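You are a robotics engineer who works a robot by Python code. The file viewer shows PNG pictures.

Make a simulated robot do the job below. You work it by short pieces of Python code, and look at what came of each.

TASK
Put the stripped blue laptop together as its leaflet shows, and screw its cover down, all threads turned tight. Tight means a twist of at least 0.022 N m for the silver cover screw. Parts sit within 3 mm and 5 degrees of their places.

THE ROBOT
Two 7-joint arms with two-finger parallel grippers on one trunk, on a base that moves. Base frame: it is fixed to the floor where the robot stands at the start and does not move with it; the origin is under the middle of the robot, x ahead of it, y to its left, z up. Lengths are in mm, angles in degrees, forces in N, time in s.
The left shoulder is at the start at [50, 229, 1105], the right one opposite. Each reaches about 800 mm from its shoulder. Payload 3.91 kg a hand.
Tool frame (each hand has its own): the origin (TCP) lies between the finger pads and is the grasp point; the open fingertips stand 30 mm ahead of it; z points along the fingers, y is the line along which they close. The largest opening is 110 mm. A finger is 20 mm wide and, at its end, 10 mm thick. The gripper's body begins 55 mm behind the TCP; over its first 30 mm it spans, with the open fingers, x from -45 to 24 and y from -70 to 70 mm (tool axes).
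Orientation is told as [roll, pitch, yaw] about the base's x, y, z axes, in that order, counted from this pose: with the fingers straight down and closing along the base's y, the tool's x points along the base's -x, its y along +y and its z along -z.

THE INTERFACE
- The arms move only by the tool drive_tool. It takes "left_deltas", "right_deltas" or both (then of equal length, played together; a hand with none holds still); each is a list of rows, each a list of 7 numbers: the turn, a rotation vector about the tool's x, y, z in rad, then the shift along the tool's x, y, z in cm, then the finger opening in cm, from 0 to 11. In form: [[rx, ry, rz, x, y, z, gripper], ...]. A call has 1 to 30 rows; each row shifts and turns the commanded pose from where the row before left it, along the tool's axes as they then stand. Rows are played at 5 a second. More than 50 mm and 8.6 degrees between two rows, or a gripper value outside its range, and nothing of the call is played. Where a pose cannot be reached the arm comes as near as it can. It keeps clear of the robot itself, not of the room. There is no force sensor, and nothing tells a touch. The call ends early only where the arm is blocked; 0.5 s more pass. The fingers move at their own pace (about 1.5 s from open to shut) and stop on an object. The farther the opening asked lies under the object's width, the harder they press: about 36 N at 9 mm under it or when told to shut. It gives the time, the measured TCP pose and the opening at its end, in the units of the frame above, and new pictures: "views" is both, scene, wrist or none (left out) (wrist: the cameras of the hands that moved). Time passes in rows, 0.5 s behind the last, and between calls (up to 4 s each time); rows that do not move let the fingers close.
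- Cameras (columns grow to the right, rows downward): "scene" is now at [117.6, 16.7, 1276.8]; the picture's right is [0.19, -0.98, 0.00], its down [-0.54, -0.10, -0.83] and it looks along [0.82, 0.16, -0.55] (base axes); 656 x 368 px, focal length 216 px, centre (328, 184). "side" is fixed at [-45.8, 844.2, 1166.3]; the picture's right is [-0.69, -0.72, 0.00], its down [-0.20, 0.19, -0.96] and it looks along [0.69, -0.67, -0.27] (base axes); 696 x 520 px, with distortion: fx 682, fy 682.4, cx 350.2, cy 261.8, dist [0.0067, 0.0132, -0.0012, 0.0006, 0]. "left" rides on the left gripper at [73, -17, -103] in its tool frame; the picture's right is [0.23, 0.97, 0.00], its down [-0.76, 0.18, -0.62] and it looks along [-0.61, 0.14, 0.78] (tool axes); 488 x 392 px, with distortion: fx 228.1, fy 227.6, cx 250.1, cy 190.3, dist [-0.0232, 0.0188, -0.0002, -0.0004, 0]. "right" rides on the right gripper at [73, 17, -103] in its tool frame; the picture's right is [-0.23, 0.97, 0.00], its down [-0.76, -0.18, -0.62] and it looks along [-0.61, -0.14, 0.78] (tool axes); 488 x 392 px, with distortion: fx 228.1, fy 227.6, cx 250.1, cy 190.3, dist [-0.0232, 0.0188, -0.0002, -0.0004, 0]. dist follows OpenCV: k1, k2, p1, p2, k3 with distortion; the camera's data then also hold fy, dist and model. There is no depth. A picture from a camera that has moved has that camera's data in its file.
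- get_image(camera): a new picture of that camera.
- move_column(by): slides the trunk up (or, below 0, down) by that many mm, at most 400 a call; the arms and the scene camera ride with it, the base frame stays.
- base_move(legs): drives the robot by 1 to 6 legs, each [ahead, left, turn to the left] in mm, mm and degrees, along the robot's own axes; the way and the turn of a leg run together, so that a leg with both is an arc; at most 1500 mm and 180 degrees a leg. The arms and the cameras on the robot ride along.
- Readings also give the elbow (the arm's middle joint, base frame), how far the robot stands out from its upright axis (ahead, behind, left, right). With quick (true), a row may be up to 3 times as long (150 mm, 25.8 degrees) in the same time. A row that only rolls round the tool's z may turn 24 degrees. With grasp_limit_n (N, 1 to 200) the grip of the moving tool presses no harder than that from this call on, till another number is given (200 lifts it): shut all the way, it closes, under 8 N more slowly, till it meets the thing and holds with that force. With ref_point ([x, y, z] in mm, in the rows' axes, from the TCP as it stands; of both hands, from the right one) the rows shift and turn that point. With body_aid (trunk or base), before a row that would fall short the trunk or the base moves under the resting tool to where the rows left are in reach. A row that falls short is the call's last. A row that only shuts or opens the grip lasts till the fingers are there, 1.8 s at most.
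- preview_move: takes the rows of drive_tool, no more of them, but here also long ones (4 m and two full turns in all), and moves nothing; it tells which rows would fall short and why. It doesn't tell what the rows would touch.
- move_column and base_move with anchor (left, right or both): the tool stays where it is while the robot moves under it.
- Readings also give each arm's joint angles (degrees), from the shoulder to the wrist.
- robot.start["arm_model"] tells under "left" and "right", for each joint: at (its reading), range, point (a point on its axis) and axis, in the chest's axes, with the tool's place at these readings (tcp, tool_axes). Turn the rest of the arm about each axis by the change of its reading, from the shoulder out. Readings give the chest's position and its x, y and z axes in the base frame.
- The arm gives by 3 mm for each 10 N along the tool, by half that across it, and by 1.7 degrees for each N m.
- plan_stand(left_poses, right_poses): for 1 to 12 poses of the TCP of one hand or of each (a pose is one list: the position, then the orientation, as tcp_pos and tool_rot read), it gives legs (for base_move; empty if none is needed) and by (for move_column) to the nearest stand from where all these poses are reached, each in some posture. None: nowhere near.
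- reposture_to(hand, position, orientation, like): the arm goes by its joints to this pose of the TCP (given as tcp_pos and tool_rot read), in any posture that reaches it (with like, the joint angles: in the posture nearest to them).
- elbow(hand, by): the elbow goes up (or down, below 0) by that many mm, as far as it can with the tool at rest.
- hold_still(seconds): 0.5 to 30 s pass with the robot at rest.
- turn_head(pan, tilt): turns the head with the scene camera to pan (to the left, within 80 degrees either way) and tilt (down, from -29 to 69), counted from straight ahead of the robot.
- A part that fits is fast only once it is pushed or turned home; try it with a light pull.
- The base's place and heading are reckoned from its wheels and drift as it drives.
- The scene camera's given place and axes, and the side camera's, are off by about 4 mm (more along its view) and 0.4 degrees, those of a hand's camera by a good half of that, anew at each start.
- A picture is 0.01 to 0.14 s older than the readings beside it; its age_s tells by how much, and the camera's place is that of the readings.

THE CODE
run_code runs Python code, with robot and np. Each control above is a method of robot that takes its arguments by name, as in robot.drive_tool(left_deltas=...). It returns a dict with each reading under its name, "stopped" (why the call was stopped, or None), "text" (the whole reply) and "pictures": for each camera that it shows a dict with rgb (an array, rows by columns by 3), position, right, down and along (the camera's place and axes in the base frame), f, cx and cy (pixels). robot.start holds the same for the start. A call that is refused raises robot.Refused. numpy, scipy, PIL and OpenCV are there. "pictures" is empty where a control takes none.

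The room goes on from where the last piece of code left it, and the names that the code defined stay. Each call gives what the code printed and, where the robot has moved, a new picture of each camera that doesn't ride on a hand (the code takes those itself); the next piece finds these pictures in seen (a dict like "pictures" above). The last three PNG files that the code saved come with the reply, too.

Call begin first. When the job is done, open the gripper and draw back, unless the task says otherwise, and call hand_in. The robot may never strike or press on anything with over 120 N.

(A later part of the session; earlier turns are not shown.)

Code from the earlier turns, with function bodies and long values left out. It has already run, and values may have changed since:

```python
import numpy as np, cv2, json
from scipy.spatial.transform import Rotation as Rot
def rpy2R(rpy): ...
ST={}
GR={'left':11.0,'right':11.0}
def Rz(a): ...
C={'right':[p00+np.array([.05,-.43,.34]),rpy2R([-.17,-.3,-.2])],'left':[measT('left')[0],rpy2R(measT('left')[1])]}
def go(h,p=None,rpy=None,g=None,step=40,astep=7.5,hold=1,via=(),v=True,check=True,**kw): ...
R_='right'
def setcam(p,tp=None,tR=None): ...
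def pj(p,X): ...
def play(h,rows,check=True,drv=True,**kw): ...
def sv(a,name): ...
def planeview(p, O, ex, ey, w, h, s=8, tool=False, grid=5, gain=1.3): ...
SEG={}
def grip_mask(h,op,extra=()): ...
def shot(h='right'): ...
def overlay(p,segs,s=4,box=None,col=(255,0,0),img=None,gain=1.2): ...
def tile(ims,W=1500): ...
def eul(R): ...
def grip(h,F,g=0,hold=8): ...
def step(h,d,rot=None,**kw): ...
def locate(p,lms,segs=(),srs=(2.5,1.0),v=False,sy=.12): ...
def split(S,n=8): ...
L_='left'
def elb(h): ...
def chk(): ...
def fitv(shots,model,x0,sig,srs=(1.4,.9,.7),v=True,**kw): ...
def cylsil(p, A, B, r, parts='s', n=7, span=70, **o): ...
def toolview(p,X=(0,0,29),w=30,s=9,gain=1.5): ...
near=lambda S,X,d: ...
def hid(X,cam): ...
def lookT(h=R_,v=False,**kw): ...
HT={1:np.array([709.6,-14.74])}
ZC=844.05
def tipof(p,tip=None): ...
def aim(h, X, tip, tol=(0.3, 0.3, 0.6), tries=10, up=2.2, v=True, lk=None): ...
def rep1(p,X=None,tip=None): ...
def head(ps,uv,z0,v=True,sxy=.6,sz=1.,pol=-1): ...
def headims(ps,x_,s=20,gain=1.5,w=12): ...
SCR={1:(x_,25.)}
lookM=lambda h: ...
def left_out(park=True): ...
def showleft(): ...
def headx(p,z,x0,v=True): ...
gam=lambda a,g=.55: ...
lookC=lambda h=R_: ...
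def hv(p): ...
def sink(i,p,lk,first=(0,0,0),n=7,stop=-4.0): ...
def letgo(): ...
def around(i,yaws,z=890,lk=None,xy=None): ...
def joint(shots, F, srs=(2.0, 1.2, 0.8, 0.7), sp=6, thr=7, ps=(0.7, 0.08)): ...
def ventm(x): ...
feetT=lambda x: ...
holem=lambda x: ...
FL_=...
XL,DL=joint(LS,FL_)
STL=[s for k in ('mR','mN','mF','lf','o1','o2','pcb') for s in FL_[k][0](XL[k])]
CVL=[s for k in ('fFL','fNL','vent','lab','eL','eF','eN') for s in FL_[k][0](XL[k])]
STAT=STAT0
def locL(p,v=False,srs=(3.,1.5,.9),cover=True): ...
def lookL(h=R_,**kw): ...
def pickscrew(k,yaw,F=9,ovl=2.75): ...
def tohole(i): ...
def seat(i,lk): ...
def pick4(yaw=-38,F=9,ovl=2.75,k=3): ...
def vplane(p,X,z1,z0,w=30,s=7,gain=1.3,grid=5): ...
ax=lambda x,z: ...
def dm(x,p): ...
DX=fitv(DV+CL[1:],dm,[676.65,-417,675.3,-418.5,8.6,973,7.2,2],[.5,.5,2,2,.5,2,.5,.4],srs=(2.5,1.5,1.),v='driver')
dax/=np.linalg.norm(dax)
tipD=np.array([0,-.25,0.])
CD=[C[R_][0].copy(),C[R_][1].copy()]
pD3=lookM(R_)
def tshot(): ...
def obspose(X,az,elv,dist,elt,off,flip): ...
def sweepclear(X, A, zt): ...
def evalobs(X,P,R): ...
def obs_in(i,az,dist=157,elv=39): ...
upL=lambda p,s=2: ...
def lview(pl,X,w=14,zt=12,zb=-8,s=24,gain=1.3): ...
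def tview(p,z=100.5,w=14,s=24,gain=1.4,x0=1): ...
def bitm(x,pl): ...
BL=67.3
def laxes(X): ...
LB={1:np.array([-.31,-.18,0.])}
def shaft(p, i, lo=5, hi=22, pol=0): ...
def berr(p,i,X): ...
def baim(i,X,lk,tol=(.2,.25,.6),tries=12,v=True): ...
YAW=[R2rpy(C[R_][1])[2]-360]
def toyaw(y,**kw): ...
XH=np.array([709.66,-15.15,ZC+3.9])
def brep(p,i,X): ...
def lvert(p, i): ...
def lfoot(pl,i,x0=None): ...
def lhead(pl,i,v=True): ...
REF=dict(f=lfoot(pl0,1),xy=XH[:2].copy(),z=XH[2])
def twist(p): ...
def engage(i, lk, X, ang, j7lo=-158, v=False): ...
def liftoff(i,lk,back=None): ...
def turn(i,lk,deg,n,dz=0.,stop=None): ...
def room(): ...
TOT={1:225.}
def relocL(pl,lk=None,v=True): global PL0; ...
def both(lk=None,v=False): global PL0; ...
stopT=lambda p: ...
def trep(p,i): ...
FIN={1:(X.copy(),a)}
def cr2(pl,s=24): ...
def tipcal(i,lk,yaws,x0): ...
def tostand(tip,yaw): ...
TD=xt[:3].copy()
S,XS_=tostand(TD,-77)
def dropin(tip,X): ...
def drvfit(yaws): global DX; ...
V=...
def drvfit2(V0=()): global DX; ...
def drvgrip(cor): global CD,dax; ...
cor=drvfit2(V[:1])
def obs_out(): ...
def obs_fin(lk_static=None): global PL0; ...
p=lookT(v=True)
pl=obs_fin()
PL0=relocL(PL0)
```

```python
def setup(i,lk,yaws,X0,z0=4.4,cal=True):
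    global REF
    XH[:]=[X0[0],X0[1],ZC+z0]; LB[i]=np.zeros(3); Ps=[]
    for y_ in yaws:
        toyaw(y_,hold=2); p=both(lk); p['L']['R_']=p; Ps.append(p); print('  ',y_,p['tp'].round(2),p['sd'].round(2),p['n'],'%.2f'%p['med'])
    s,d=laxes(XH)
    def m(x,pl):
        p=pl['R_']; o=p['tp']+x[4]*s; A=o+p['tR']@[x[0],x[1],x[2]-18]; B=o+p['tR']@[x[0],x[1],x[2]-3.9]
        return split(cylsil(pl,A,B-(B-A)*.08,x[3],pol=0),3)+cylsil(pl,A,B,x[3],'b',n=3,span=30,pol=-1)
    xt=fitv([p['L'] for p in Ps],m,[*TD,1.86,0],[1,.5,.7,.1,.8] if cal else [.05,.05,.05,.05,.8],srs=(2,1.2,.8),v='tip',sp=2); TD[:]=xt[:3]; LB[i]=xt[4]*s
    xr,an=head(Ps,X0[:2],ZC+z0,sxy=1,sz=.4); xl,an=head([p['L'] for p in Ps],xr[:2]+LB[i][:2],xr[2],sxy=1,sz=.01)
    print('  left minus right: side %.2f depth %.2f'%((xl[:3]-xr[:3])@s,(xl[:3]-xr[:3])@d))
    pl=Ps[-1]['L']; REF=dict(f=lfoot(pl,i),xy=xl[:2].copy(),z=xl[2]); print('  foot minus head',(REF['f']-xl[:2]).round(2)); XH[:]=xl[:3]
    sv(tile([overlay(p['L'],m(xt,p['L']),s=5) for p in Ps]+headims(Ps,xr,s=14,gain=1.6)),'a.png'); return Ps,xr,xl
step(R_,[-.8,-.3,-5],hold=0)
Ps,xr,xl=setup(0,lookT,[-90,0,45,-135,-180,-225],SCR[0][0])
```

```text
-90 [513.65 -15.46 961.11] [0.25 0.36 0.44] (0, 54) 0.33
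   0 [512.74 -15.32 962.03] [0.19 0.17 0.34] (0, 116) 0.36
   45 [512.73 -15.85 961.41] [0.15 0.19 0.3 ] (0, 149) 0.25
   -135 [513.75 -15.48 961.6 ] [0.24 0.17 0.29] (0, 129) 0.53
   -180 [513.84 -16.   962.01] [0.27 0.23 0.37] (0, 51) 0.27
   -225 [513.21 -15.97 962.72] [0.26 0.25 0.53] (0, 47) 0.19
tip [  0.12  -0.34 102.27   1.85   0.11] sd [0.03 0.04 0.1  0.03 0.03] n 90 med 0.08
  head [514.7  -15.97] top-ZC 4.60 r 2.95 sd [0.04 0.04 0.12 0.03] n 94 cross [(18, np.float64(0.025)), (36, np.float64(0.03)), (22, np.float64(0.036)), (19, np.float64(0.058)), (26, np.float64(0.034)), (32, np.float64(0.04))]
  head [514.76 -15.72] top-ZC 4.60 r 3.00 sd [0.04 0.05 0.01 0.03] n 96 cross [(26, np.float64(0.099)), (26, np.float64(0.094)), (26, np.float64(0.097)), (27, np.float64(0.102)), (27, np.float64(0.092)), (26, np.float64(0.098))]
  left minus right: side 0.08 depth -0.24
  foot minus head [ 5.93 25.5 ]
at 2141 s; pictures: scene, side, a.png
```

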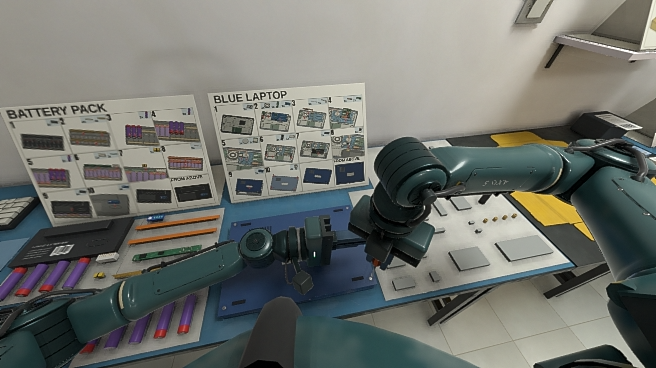

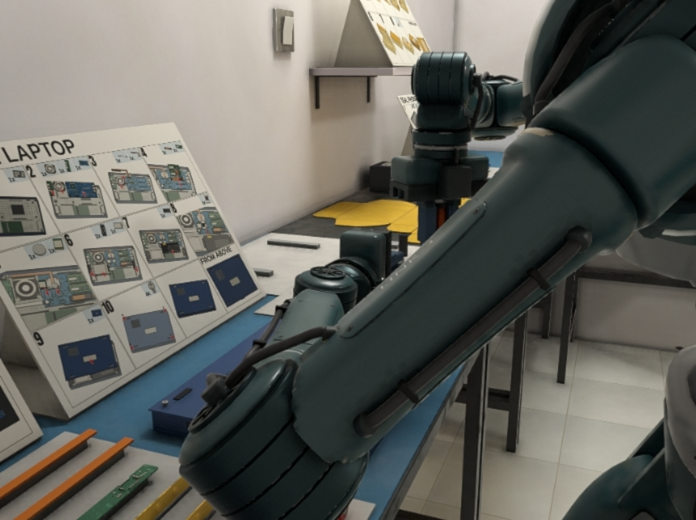

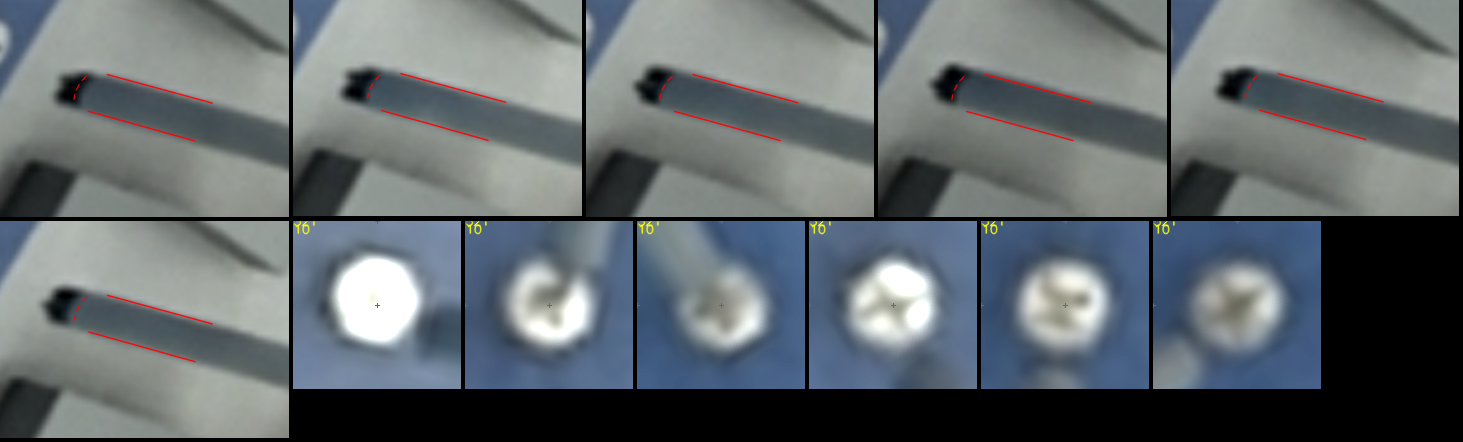

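```python
def setref(i,pl,z):
    global REF
    x_,an=head([pl],XH[:2],ZC+z,sxy=1,sz=.01,v=False); REF=dict(f=lfoot(pl,i),xy=x_[:2].copy(),z=x_[2]); XH[:]=x_[:3]; print('ref',x_.round(2),(REF['f']-x_[:2]).round(2)); return lhead(pl,i)
def engage(i,lk,X,ang,j7lo=-158,v=False):
    ymax=YAW[0]+(ST['right_joint angles'][6]-j7lo); y=ymax-((ymax-(ang-BL))%90); toyaw(y,hold=1); XH[:]=X; s,d=laxes(X); ok=False
    for att in range(6):
        nud=[0,0,-.3,.3,-.5,.5][att]*d
        p=baim(i,X+[0,0,1.5]+nud,lk,tol=(.4,.35,.7),tries=8,v=v); b=(p['tp']-p['cp'])[2]; z0=p['tip'][2]
        if np.abs(baim.e[:2]).max()>.65: print('  aim',baim.e.round(2)); step(R_,[0,0,2.5],hold=0); continue
        step(R_,[0,0,-(z0-X[2]+1.2)],step=1.5,hold=2); p=both(lk); berr(p,i,X); dep=X[2]-p['tip'][2]
        if dep>.25:
            step(R_,[0,0,-2.2],step=1.2,hold=1); p=both(lk); e=berr(p,i,X); dep=X[2]-p['tip'][2]; ok=dep>1.15
        print('  %s at yaw %.0f: aim'%('in' if ok else 'MISS',y),baim.e.round(2),'now side %.2f depth %.2f down %.2f push %.2f'%((p['tip']-X)@s,(p['tip']-X)@d,dep,(p['tp']-p['cp'])[2]-b))
        if ok: engage.b=b; return p
        step(R_,[0,0,4.],step=2.5,hold=1)
    raise RuntimeError('no engagement')
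def turnq(i,lk,deg,n,dz,stop):
    S=[]
    for k in range(n):
        toyaw(YAW[0]-deg,st=15,hold=1,dz=dz); p=both(lk); S.append(p); p['yawc']=YAW[0]; p['e']=berr(p,i,XH); p['tw']=twist(p); p['ye']=eul(p['R']@p['cR'].T)[2]
        if np.linalg.norm(p['e'][:2])>1.5 or stop(p): print('  STOP'); break
    print('  yaw %.0f..%.0f'%(S[0]['yawc'],YAW[0]),'off',[round(float(np.linalg.norm(p['e'][:2])),1) for p in S],'z',[round(float(p['tip'][2]-ZC),1) for p in S],'push',[round(float((p['tp']-p['cp'])[2]-engage.b),1) for p in S],'twist',[round(float(p['tw'][0]),1) for p in S])
    return S
def strokes(i,lk,X,a,n,lim,back=-90):
    ims=[]
    for k in range(n):
        if X[2]-ZC<lim: break
        p=engage(i,lk,X,a); y0=YAW[0]; ang=min(room(),(X[2]-ZC-lim+.12)*720); m=max(1,int(round(ang/50))); S=turnq(i,lk,ang/m,m,ang/m/720,stopT); TOT[i]=TOT.get(i,0)+y0-YAW[0]
        ims+=[lview(S[0]['L'],XH,s=13,zt=8),lview(S[-1]['L'],XH,s=13,zt=8)]
        if stopT(S[-1]): break
        p,X,a=liftoff(i,lk,back); ims.append(lview(p['L'],XH,s=13,zt=8))
    print(TOT); sv(tile(ims,1150),'b.png'); return X,a
X,a,_=setref(0,Ps[-1]['L'],4.42); tw0=np.median([twist(p)[0] for p in Ps]); print(tw0)
X,a=strokes(0,lookT,X,a,2,2.45)
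```

```text
ref [514.74 -15.88 848.47   2.98] [ 5.95 25.65]
  HEAD top-ZC 4.42 side 0.00 r 3.00 n 20 | cross 25.5 (0.07) | foot shift [ 0.   -0.01]
0.06776010286277871
  in at yaw 48: aim [-0.14  0.31 -0.36] now side 0.21 depth -0.05 down 1.61 push 1.79
  yaw -1..-249 off [0.3, 0.2, 0.1, 0.3, 0.2, 0.1] z [2.6, 2.4, 1.9, 2.5, 2.9, 2.4] push [1.7, 1.5, 1.1, 1.8, 2.2, 1.8] twist [0.2, 0.1, 0.1, 0.1, 0.2, 0.2]
  HEAD top-ZC 3.97 side 0.03 r 3.00 n 20 | cross 3.2 (0.07) | foot shift [ 0.02 -0.04]
  lag of the cross behind the blade 4.8
  MISS at yaw 26: aim [-0.11  0.12  0.05] now side -0.90 depth -0.47 down 0.22 push 0.98
  in at yaw 26: aim [ 0.02  0.26 -0.39] now side 0.15 depth -0.06 down 1.96 push 1.44
  yaw -20..-250 off [0.2, 0.4, 0.1, 0.3, 0.3, 0.3] z [2.1, 0.9, 1.7, 2.0, 2.1, 1.8] push [1.6, 0.5, 1.3, 1.7, 1.8, 1.6] twist [0.2, 0.2, 0.1, 0.1, 0.2, 0.3]
  HEAD top-ZC 3.57 side 0.03 r 2.98 n 20 | cross 89.8 (0.08) | foot shift [ 0.07 -0.07]
  lag of the cross behind the blade 2.2
{1: np.float64(1306.9), 0: np.float64(572.8)}
at 2182 s; pictures: scene, side, b.png
```

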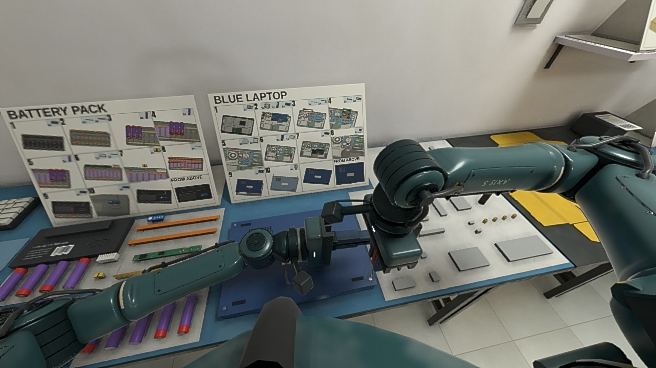

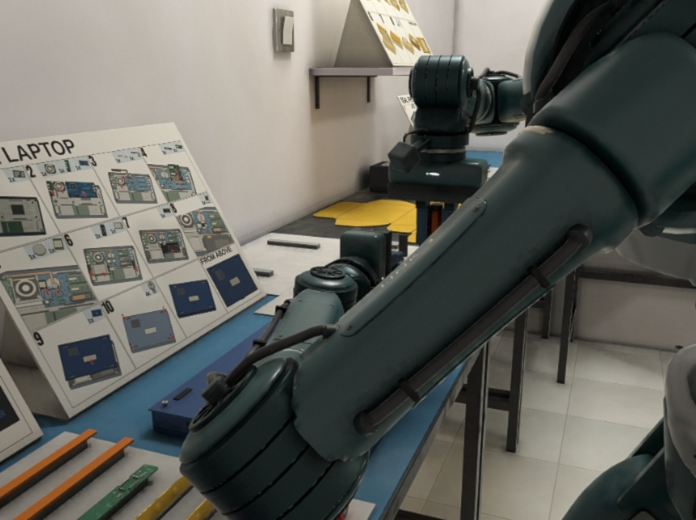

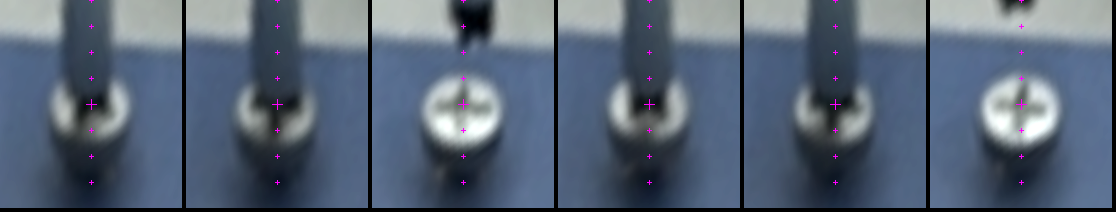

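```python
X,a=strokes(0,lookT,X,a,4,2.45)
```

```text
in at yaw 22: aim [ 0.34 -0.25  0.36] now side 0.02 depth 0.13 down 1.90 push 1.50
  yaw -32..-250 off [0.1, 0.5, 0.3, 0.3, 0.2] z [1.5, 0.1, 1.7, 1.7, 1.7] push [1.4, 0.1, 1.7, 1.9, 1.9] twist [0.2, 0.2, 0.2, 0.2, 0.3]
  HEAD top-ZC 3.21 side 0.03 r 3.00 n 20 | cross 0.6 (0.06) | foot shift [ 0.07 -0.07]
  lag of the cross behind the blade 2.8
  MISS at yaw 23: aim [ 0.09  0.24 -0.37] now side -0.84 depth 0.28 down 0.21 push 0.99
  in at yaw 23: aim [ 0.27 -0.28  0.19] now side 0.12 depth 0.10 down 2.01 push 1.39
  yaw -31..-250 off [0.1, 0.3, 0.2, 0.3, 0.2] z [1.4, 0.1, 1.4, 1.6, 1.2] push [1.7, 0.4, 1.8, 2.1, 1.8] twist [0.2, 0.2, 0.1, 0.2, 0.3]
  HEAD top-ZC 2.81 side 0.02 r 2.99 n 20 | cross 88.5 (0.07) | foot shift [ 0.09 -0.12]
  lag of the cross behind the blade 0.9
  in at yaw 21: aim [ 0.3   0.11 -0.21] now side 0.29 depth 0.12 down 2.26 push 1.14
  yaw -33..-249 off [0.3, 0.1, 0.2, 0.3, 0.3] z [1.4, 0.1, 0.9, 1.2, 0.6] push [2.1, 0.8, 1.8, 2.1, 1.6] twist [0.3, 0.3, 0.2, 0.3, 0.4]
  HEAD top-ZC 2.44 side 0.04 r 3.00 n 20 | cross 87.7 (0.06) | foot shift [ 0.13 -0.08]
  lag of the cross behind the blade -0.1
{1: np.float64(1306.9), 0: np.float64(1388.5)}
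at 2231 s; pictures: scene, side, b.png
```

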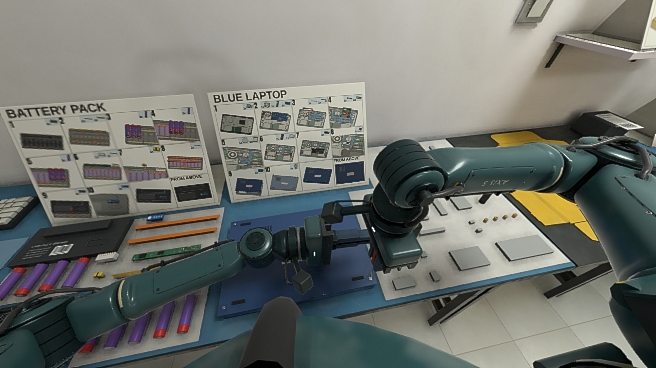

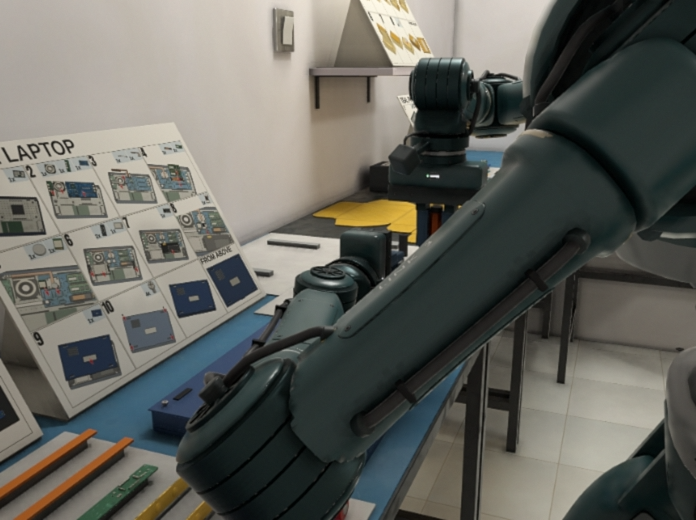

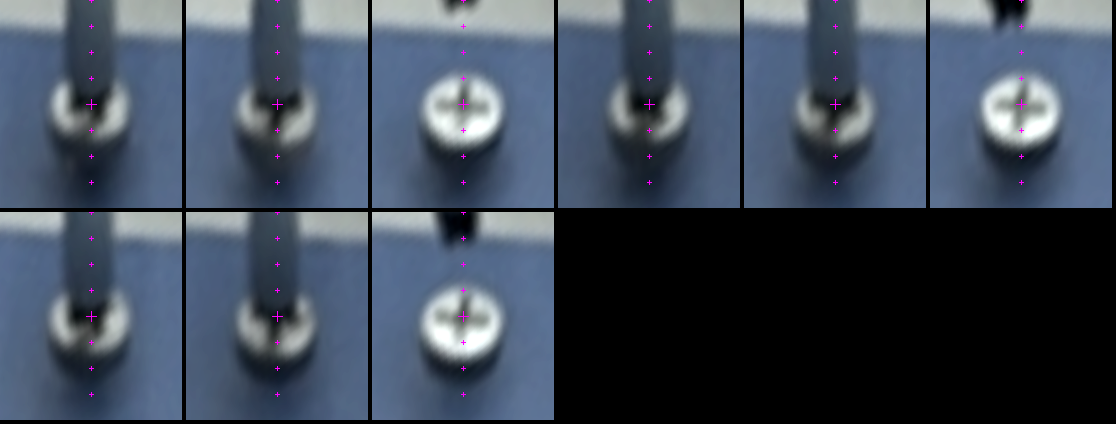

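```python
def snug(i,lk,X,a,free,stp=6,thr=.55):
    p=engage(i,lk,X,a); step(R_,[0,0,-.5],hold=0); y0=YAW[0]; S=[]; hit=False
    if free>10: m=int(np.ceil(free/20)); S+=turnq(i,lk,free/m,m,free/m/720,lambda p:twist(p)[0]<tw0-.7)
    hit=bool(S) and S[-1]['tw'][0]<tw0-.7
    while room()>stp and not hit:
        toyaw(YAW[0]-stp,hold=1); p=both(lk); p['yawc']=YAW[0]; p['e']=berr(p,i,XH); p['tw']=twist(p); p['ye']=eul(p['R']@p['cR'].T)[2]; S.append(p)
        base=np.median([x['tw'][0] for x in S[-9:-3]]) if len(S)>5 else tw0
        hit=p['tw'][0]<base-thr
        if np.linalg.norm(p['e'][:2])>1.5: print('OFF'); break
    TOT[i]+=y0-YAW[0]
    for p in S[-9:]: print('  yaw %.0f twist %.2f (%d) op %.1f yawerr %.2f z %.2f push %.1f off'%(p['yawc'],*p['tw'],p['open'],p['ye'],p['tip'][2]-ZC,(p['tp']-p['cp'])[2]-engage.b),p['e'][:2].round(1))
    print('hit',hit,TOT); sd,d=laxes(XH); c=np.r_[XH[:2],ZC+2.05]
    sv(tile([planeview(p['L'],c+sd*5+d*5,-sd,-d,10,10,s=24,grid=0,gain=1.5) for p in S[-10:]],1250),'b.png'); return S,hit
S,hit=snug(0,lookT,X,a,100)
```

```text
in at yaw 20: aim [-0.19 -0.27  0.12] now side 0.18 depth -0.03 down 2.02 push 1.37
  STOP
  yaw 0..-80 off [0.2, 0.1, 0.2, 0.2, 1.9] z [0.7, 0.8, 1.0, -0.3, 0.1] push [2.2, 2.3, 2.5, 1.3, 1.7] twist [0.3, 0.3, 0.3, 0.3, -8.7]
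  yaw 0 twist 0.34 (12) op 15.8 yawerr 0.11 z 0.66 push 2.2 off [-0.2 -0. ]
  yaw -20 twist 0.29 (12) op 15.8 yawerr 0.11 z 0.78 push 2.3 off [-0.1 -0. ]
  yaw -40 twist 0.26 (12) op 15.8 yawerr 0.20 z 1.00 push 2.5 off [-0.1 -0.2]
  yaw -60 twist 0.26 (12) op 15.8 yawerr 0.41 z -0.31 push 1.3 off [-0.1  0.2]
  yaw -80 twist -8.75 (12) op 17.1 yawerr 0.81 z 0.07 push 1.7 off [ 0.2 -1.9]
hit True {1: np.float64(1306.9), 0: np.float64(1488.5)}
at 2241 s; pictures: scene, side, b.png
```

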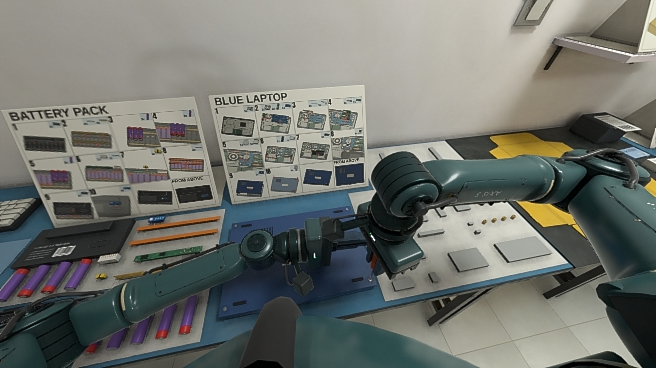

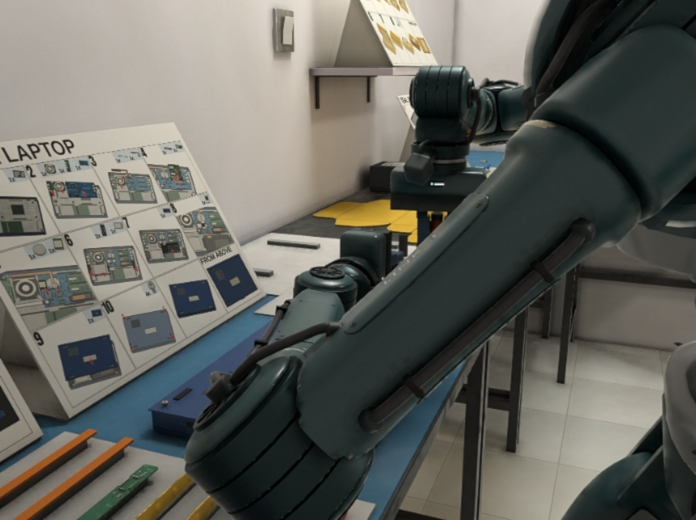

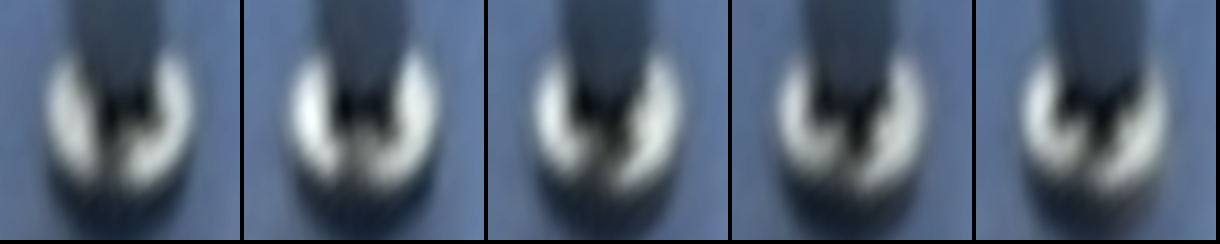

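```python
def finishscrew(i,lk,back=3.):
    for k in range(2): toyaw(YAW[0]+back/2,hold=1)
    p=both(lk); trep(p,i); ye=YAW[0]
    step(R_,[0,0,2],step=1,hold=1); step(R_,[0,0,3],step=1.5,hold=1); p=both(lk); trep(p,i)
    step(R_,[0,0,10],step=4,hold=1); toyaw(-90,hold=1); p=both(lk); X,a,_=lhead(p['L'],i); tw=twist(p); print('  hand stopped with the blade at %.0f, twist'%((ye-back+BL)%90),tw); FIN[i]=(X.copy(),a)
    sv(tile([lview(p['L'],XH,s=26,zt=7)]+headims([p['L']],X,s=30)+[gam(toolview(p,X=(0,0,25),w=36,s=5,gain=1.2),.6)]),'b.png'); return p
p=finishscrew(0,lookT)
step(R_,[0,0,2],hold=0); xt=tipcal(0,lookT,[0,-90,-135,-180,-225],[-1.8,-.3,TD[2]]); toyaw(-90,hold=0)
```

```text
yaw -76.6 side -0.04 depth -1.37 z -0.86 push 0.7 twist -9.5 (12) op 17.0 yawerr 0.61 vis 0.37
  yaw -76.6 side -0.49 depth 2.49 z 0.82 push -2.6 twist -9.4 (12) op 17.0 yawerr 0.40 vis 0.20
  HEAD top-ZC 2.36 side 0.09 r 3.00 n 20 | cross 30.4 (0.07) | foot shift [ 0.79 -0.55]
  hand stopped with the blade at 78, twist (np.float64(-9.728117818536612), 12)
tip [ -1.    -0.32 102.14   1.84   0.  ] sd [0.04 0.05 0.11 0.03 0.03] n 74 med 0.09
at 2254 s; pictures: scene, side, b.png
```

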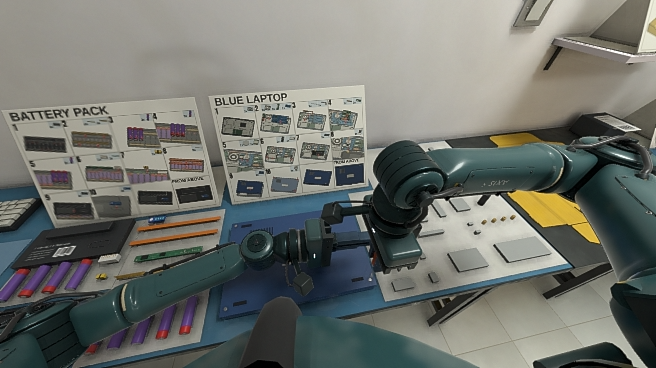

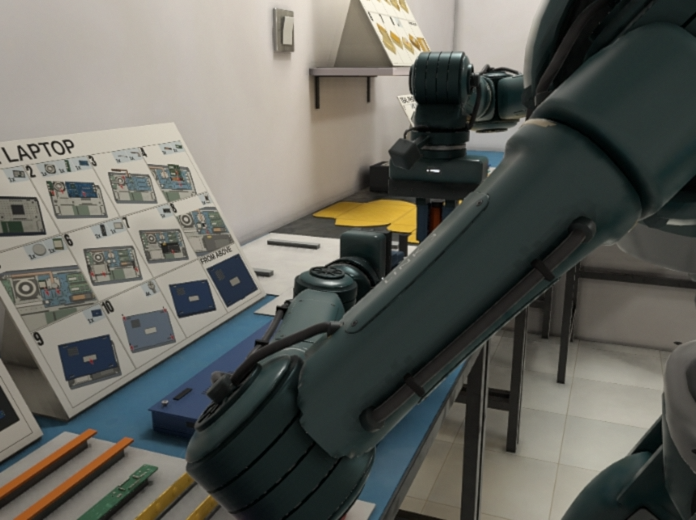

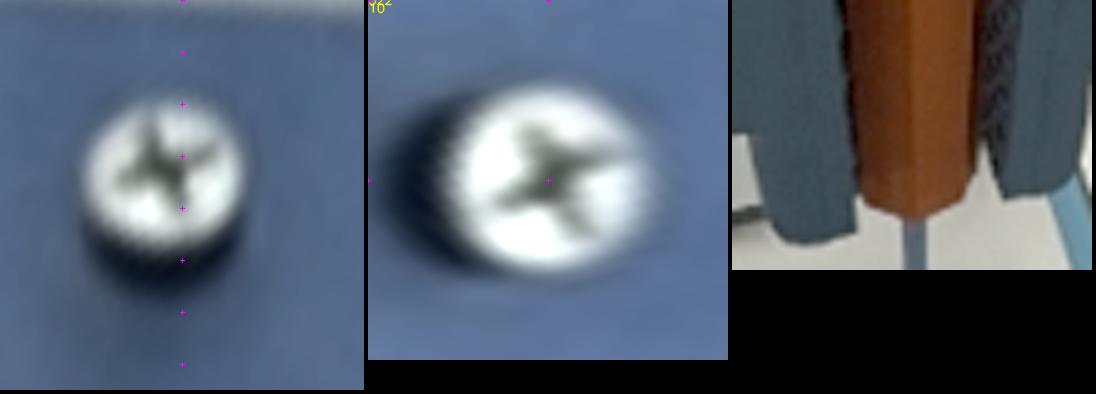

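```python
obs_out(); TD[:]=xt[:3]
S,XS_=tostand(TD,-82)
if len(S)==4 and dropin(TD,XS_):
    V0=[lookM(R_)]; go(R_,C[R_][0]+[0,0,95],step=20,hold=0,v=False); cor=drvfit2(V0); print(cor)
```

```text
stand [ 676.76 -417.1 ] sd [0.05 0.12] n 25 med 0.1
True [-0.18 -0.17  1.58] [0.23 0.24 0.31]
  tip [-0.27 -0.34 -1.62] push -1.2
  tip [-0.02 -0.31 -2.39] push 0.0
  tip [ 0.04 -0.28 -5.24] push -0.3
  tip [-0.06  0.26 29.74] push 0.7
  tip [-0.07 -0.62 17.37] push 1.1
  tip [ 0.1  -0.39  5.01] push 1.1
  tip [ 0.29 -0.39  0.36] push 0.6
driver [ 677.04 -416.83  676.2  -413.72  973.17] sd [0.12 0.14 0.05 0.06 0.1 ] n 201 med 0.14
corners at [-2.9 -5.2 -3.6 -4.6 -3.6]
-3.620417684376215
at 2282 s; pictures: scene, side, b.png
```

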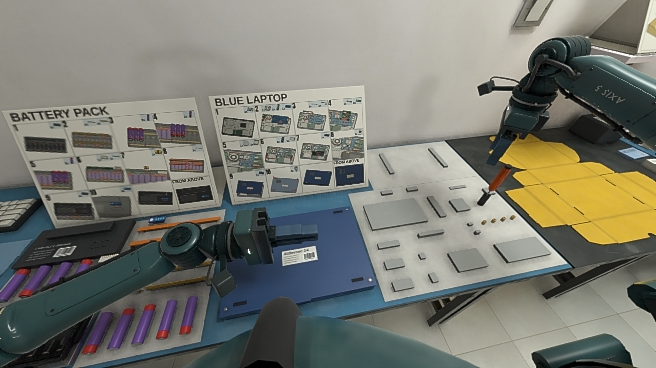

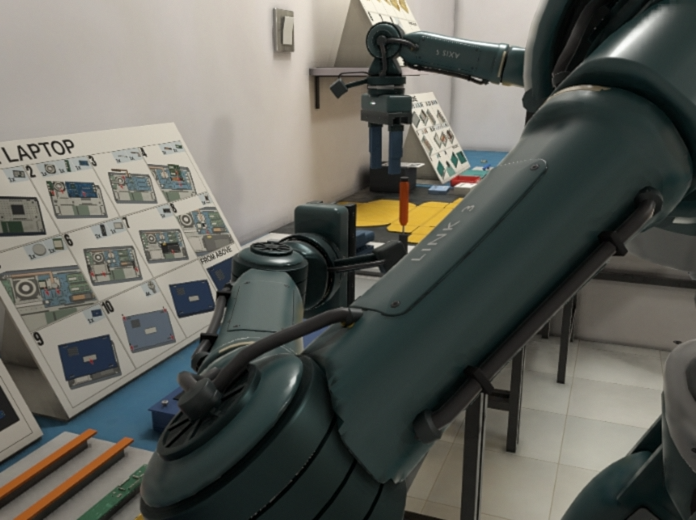

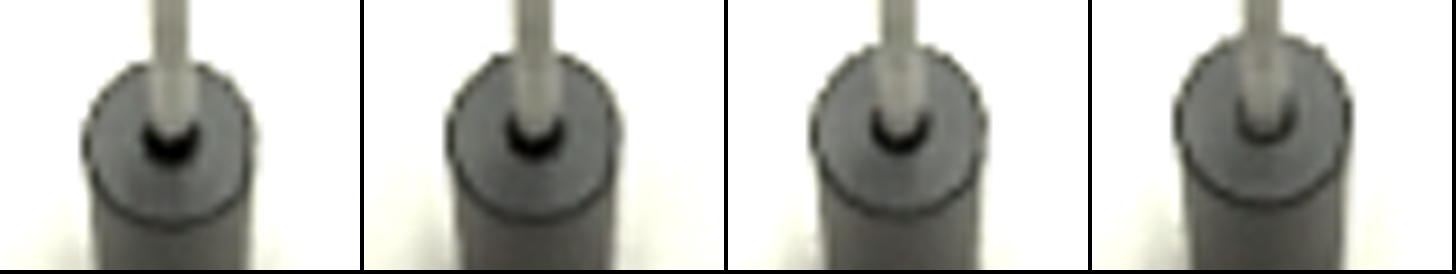

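```python
p=drvgrip(cor); assert p is not None
go(R_,C[R_][0]+[0,0,25],[0,0,-67.5],v=False,hold=0)
X2=np.array([*HT[2],847.]); P2,R2=obspose(X2,-55,39,157,3,7,False); SB=P2-R2[:,2]*110+[0,0,45]
go(L_,SB+[-20,0,20],R2,via=[([590,300,1000],None,30)],step=25); print(elb(L_))
go(R_,[*HT[2],ZC+TD[2]+19],[0,0,-90],via=[([640,-100,1005],[0,0,-90],35),([700,240,995],None,30)],step=15,hold=2); YAW[0]=-90
Q=[]
for y_ in (-90,-45,0,-135,-180,-225): toyaw(y_,hold=2); Q.append(lookL(cover=False)); print(y_,Q[-1]['tp'].round(2),Q[-1]['sd'].round(2),Q[-1]['n'])
CVL0=list(CVL); CP=np.array([611.,280.,0])
def cvm2(x): Rr=Rz(x[2]); t=np.array([x[0],x[1],0]); return [(Rr@(s[0]-CP)+CP+t,Rr@(s[1]-CP)+CP+t,s[2],s[3]) for s in CVL0]
XC,_=joint(Q,{'st':[lambda x:STL,[0.],[1.]],'cv':[cvm2,[0,0,0],[1.5,1.5,.5]]},srs=(2.,1.2,.9,.7))
sv(overlay(Q[2],near(cvm2(XC['cv']),X2,110),s=4,gain=1.4),'a.png')
```

```text
[-0.25  0.14 -1.44]
[ 0.98 -0.43  1.26]
[-0.11  0.77 -0.18]
True [-0.   -0.22  0.59] [-0.22 -0.2  -0.12]
  grip: opening 16.0
twist (np.float64(0.9485541657286694), 12) tip z 101.61432339203236
(np.float64(0.951083476744274), 12) 16.0
l cmd [675.3 422.9 994.9] [-87.    0.4  28. ] err [ 0.  -0.7  3.1] [ 0.14 -0.   -0.11] open 4.4 J [ -7  58   5 102 142 -54   7] t 2301.5
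[ 286.  617. 1000.]
r cmd [709.2 280.2 964.7] [  0.   0. -90.] err [ 0.4 -0.8  1. ] [-0.3 -0.1  0.1] open 16.0 J [  85  -20  -83   47 -100   93  -24] t 2307.2
-90 [710.05 279.89 966.32] [0.23 0.22 0.34] (0, 100)
-45 [709.31 279.9  966.43] [0.22 0.23 0.43] (0, 91)
0 [709.14 279.8  965.96] [0.19 0.2  0.32] (0, 154)
-135 [709.08 280.8  966.  ] [0.23 0.23 0.26] (0, 123)
-180 [708.7  280.31 967.03] [0.22 0.22 0.26] (0, 146)
-225 [708.94 280.45 966.73] [0.22 0.24 0.3 ] (0, 133)
st [0.] sd [1.] n 748 med 0.05
cv [0.07 0.17 0.33] sd [0.04 0.04 0.02] n 902 med 0.09
at 2314 s; pictures: scene, side, a.png
```

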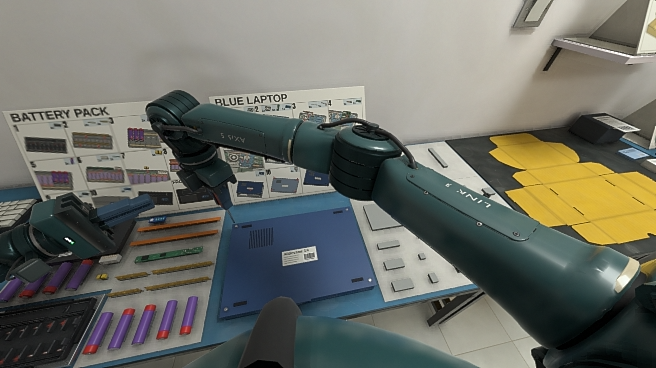

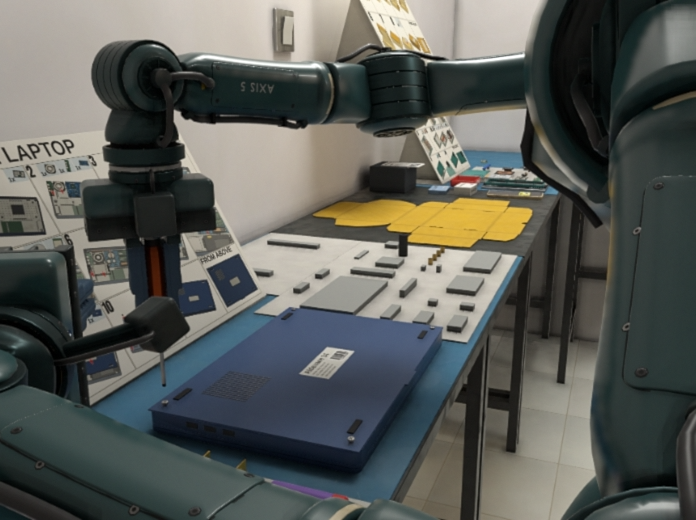

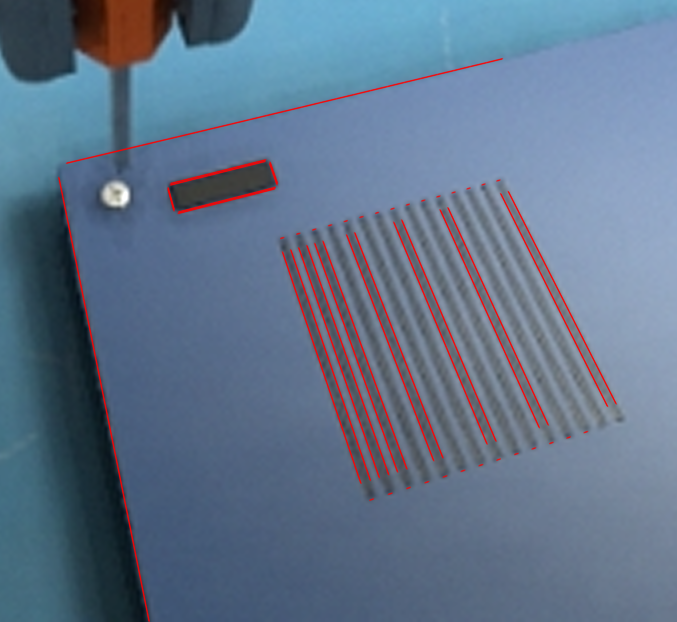

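```python
CVL=cvm2(XC['cv']); HT0={k:v.copy() for k,v in HT.items()}
mvc=lambda X,x:(Rz(x[2])@(np.r_[X[:2],0]-CP)+CP)[:2]+x[:2]
for k in (2,3): HT[k]=mvc(HT0[k],XC['cv'])
print(HT)
toyaw(-90,hold=0)
def relocL(pl,lk=None,v=True):
    q_=dict(pl); q_['mask']=grip_mask(L_,4); q_['hmask']=q_['mask']; q_.pop('m1',None); q_.pop('R_',None)
    q_['prior'],q_['Rprior']=PL0['tp'],PL0['tR']; cam=PL0['pos']
    segs=[s for s in SEG['foam']+STAT+STL if np.linalg.norm((s[0]+s[1])[:2]/2-cam[:2])<330 and not hid((s[0]+s[1])/2,cam)]+(near(CVL,cam,300) if cam[1]>250 else [])
    locate(q_,[],segs,srs=relocL.srs,sy=.12)
    if v: print('  left cam moved',(q_['pos']-PL0['pos']).round(2),q_['n'],q_['sd'].round(2),'med %.2f'%q_['med'])
    return q_
relocL.srs=(1.2,.9)
obs_in(2,-55); pl=obs_fin(); sv(upL(pl),'a.png')
def firstloc(pl):
    global PL0,CVL
    keep=CVL; CVL=[s for k in ('fFL','fNL','lab','eL','eF','eN') for s in [c for c,c0 in zip(keep,CVL0) if any(c0[0] is a[0] or np.allclose(c0[0],a[0]) for a in FL_[k][0](XL[k]))]]
    relocL.srs=(4,2,1); PL0=relocL(pl); CVL=keep; relocL.srs=(1.2,.9); PL0=relocL(pl); PL0=relocL(pl)
firstloc(pl); sv(overlay(PL0,near(CVL,X2,110),s=4,gain=1.4),'b.png')
```

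```text
{1: array([709.6 , -14.74]), 0: array([513.78, -15.7 ]), 2: array([709.25, 280.9 ]), 3: array([512.94, 279.2 ])}
[ 2.2 13.2 22.7 56. ]
l cmd [695.4 423.7 974.9] [-87.    0.4  28. ] err [-0.7 -0.   4.2] [ 0.05 -0.05 -0.11] open 4.4 J [  0  55  -1  96 140 -57   5] t 2317.0
 elbow [306. 602. 987.]
l cmd [723.5 370.7 936.8] [-87.    0.4  28. ] err [-1.2 -1.6  3. ] [ 0.05 -0.05  0.29] open 4.4 J [  8  46 -11  92 132 -52   4] t 2318.3
 elbow [335. 572. 959.]
l cmd [746.9 326.7 926.2] [-87.    0.4  28. ] err [-1.4 -0.4  3. ] [0.14 0.   0.29] open 4.4 J [ 14  42 -19  90 128 -48   5] t 2319.8
 elbow [359. 551. 946.]
  left cam moved [-0.64  0.46  0.74] (0, 86) [0.23 0.18 0.32] med 0.24
  left cam moved [-0.09 -0.02  0.25] (0, 94) [0.18 0.16 0.24] med 0.21
  left cam moved [-0.01 -0.05  0.1 ] (0, 92) [0.18 0.16 0.24] med 0.22
at 2320 s; pictures: scene, side, a.png, b.png
```

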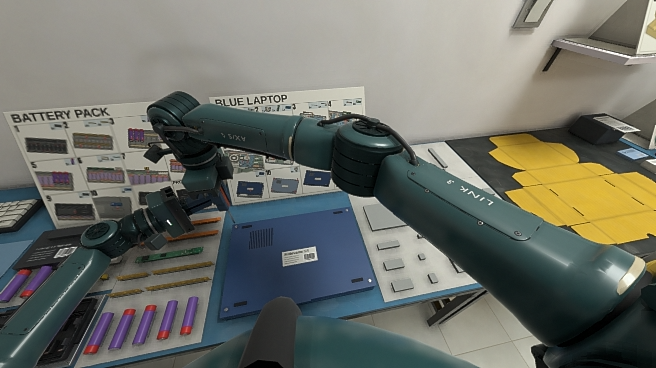

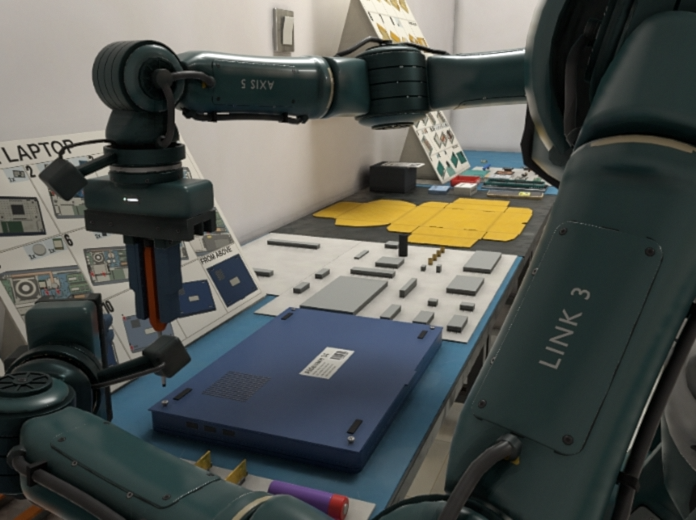

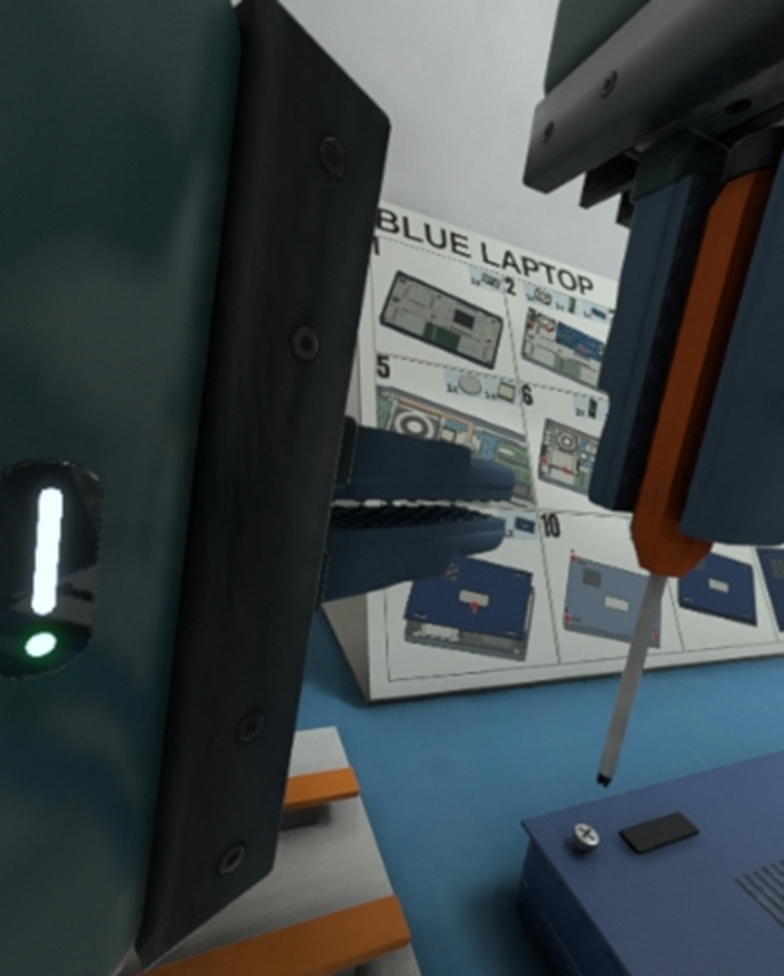

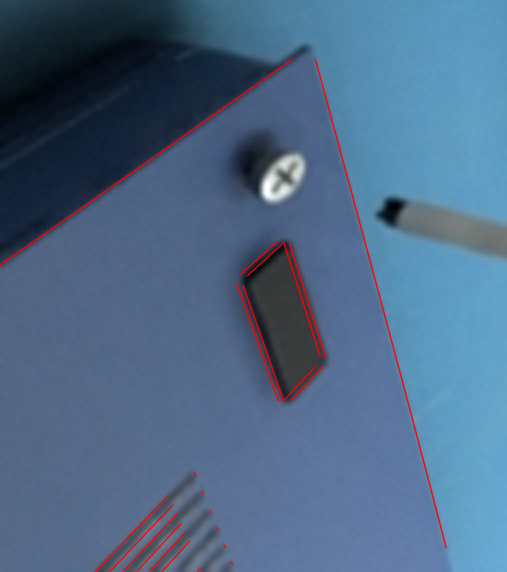

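```python
step(R_,[-.5,.5,-4],hold=0)
Ps,xr,xl=setup(2,lookL,[-90,-45,0,-135,-180,-225],HT[2]); tw0=np.median([twist(p)[0] for p in Ps]); print(tw0)
```

```text
-90 [708.46 281.17 961.85] [0.16 0.18 0.13] (0, 137) 0.25
   -45 [707.89 281.75 962.45] [0.17 0.13 0.13] (0, 250) 0.35
   0 [708.12 281.35 962.66] [0.15 0.14 0.11] (0, 276) 0.29
   -135 [709.27 281.26 962.14] [0.22 0.22 0.18] (0, 100) 0.20
   -180 [708.66 281.13 961.92] [0.15 0.12 0.11] (0, 293) 0.27
   -225 [708.45 280.69 962.55] [0.1  0.13 0.1 ] (0, 300) 0.25
tip [ -0.43  -0.18 102.06   1.88  -0.  ] sd [0.04 0.03 0.07 0.02 0.03] n 90 med 0.03
  head [709.21 280.9 ] top-ZC 4.35 r 2.99 sd [0.04 0.04 0.11 0.03] n 96 cross [(22, np.float64(0.029)), (25, np.float64(0.039)), (16, np.float64(0.048)), (19, np.float64(0.072)), (23, np.float64(0.046)), (34, np.float64(0.045))]
  head [709.27 280.94] top-ZC 4.35 r 3.05 sd [0.04 0.04 0.01 0.03] n 96 cross [(21, np.float64(0.095)), (22, np.float64(0.1)), (21, np.float64(0.098)), (20, np.float64(0.095)), (21, np.float64(0.095)), (21, np.float64(0.098))]
  left minus right: side 0.07 depth 0.01
  foot minus head [ -2.47 -26.57]
0.9759599182188272
at 2328 s; pictures: scene, side, a.png
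```

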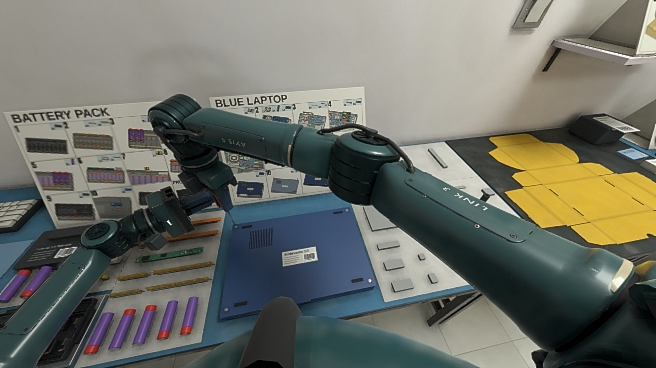

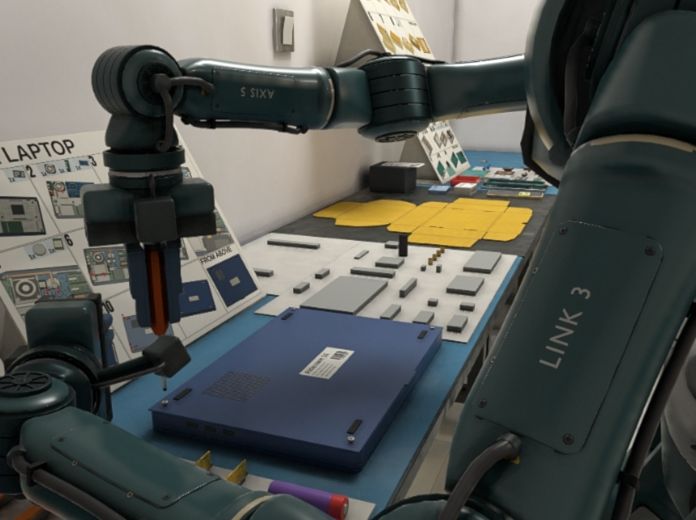

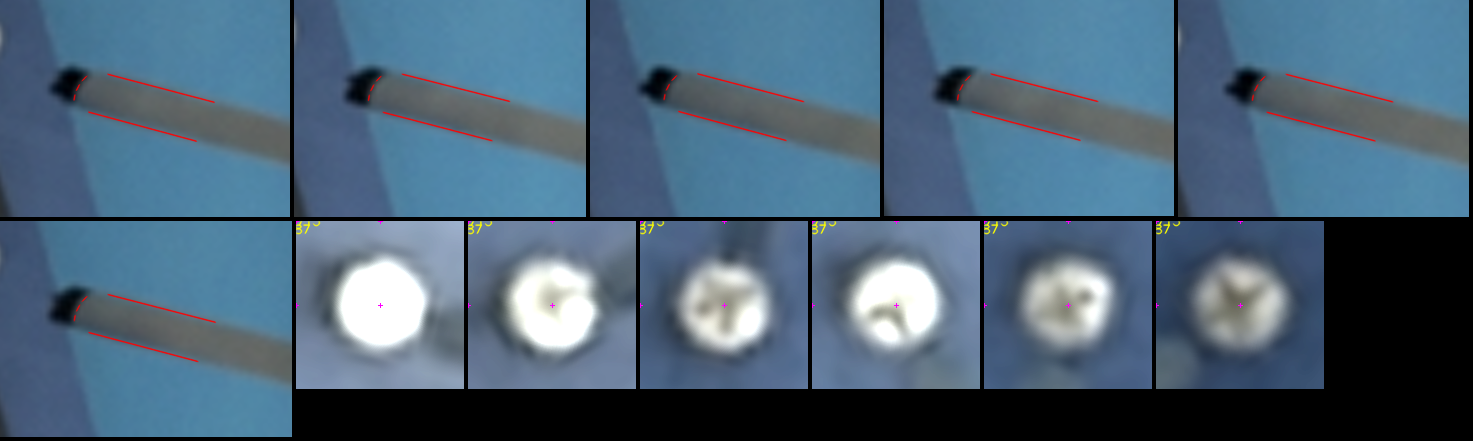

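```python
def strokes(i,lk,X,a,n,lim,back=-90):
    ims=[]; TOT.setdefault(i,0.)
    for k in range(n):
        if TOT[i]>lim-30: break
        p=engage(i,lk,X,a); y0=YAW[0]; ang=min(room(),lim-TOT[i]); m=max(1,int(round(ang/50))); S=turnq(i,lk,ang/m,m,ang/m/720,stopT); TOT[i]+=y0-YAW[0]
        ims+=[lview(S[0]['L'],XH,s=13,zt=8),lview(S[-1]['L'],XH,s=13,zt=8)]
        if stopT(S[-1]): break
        p,X,a=liftoff(i,lk,back); ims.append(lview(p['L'],XH,s=13,zt=8))
    print(TOT); sv(tile(ims,1150),'b.png'); return X,a
X,a,_=lhead(Ps[-1]['L'],2); X,a=strokes(2,lookL,X,a,3,1300)
```

```text
HEAD top-ZC 4.35 side -0.01 r 3.04 n 20 | cross 22.2 (0.07) | foot shift [ 0. -0.]
  in at yaw -45: aim [-0.31 -0.35  0.16] now side -0.04 depth -0.01 down 1.85 push 1.55
  yaw -91..-276 off [0.1, 0.2, 0.2, 0.2, 0.2] z [2.4, 2.6, 2.6, 2.5, 2.5] push [1.6, 1.7, 1.9, 1.8, 1.9] twist [1.0, 1.0, 1.0, 1.1, 1.0]
  HEAD top-ZC 4.07 side -0.03 r 3.04 n 20 | cross 62.6 (0.07) | foot shift [0.02 0.09]
  lag of the cross behind the blade 1.8
  MISS at yaw -5: aim [-0.26 -0.22  0.54] now side -0.00 depth 0.98 down -0.07 push 1.27
  in at yaw -5: aim [0.01 0.23 0.07] now side 0.04 depth -0.18 down 1.72 push 1.68
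  yaw -59..-276 off [0.1, 0.1, 0.1, 0.2, 0.1] z [2.1, 2.0, 2.1, 2.2, 2.1] push [1.5, 1.4, 1.7, 1.8, 1.8] twist [1.0, 1.0, 1.0, 1.2, 1.0]
  HEAD top-ZC 3.62 side -0.05 r 3.02 n 20 | cross 62.6 (0.06) | foot shift [-0.02  0.03]
  lag of the cross behind the blade 1.4
  in at yaw -5: aim [-0.29  0.09  0.46] now side 0.27 depth -0.08 down 1.67 push 1.73
  yaw -59..-277 off [0.2, 0.2, 0.1, 0.2, 0.2] z [1.8, 1.8, 1.7, 1.8, 1.7] push [1.6, 1.7, 1.7, 1.9, 1.9] twist [1.0, 0.9, 0.9, 1.2, 1.0]
  HEAD top-ZC 3.27 side -0.03 r 3.06 n 20 | cross 60.4 (0.06) | foot shift [-0.    0.03]
  lag of the cross behind the blade -0.1
{1: np.float64(1306.9), 0: np.float64(1488.5), 2: np.float64(774.9000000000001)}
at 2377 s; pictures: scene, side, b.png
```

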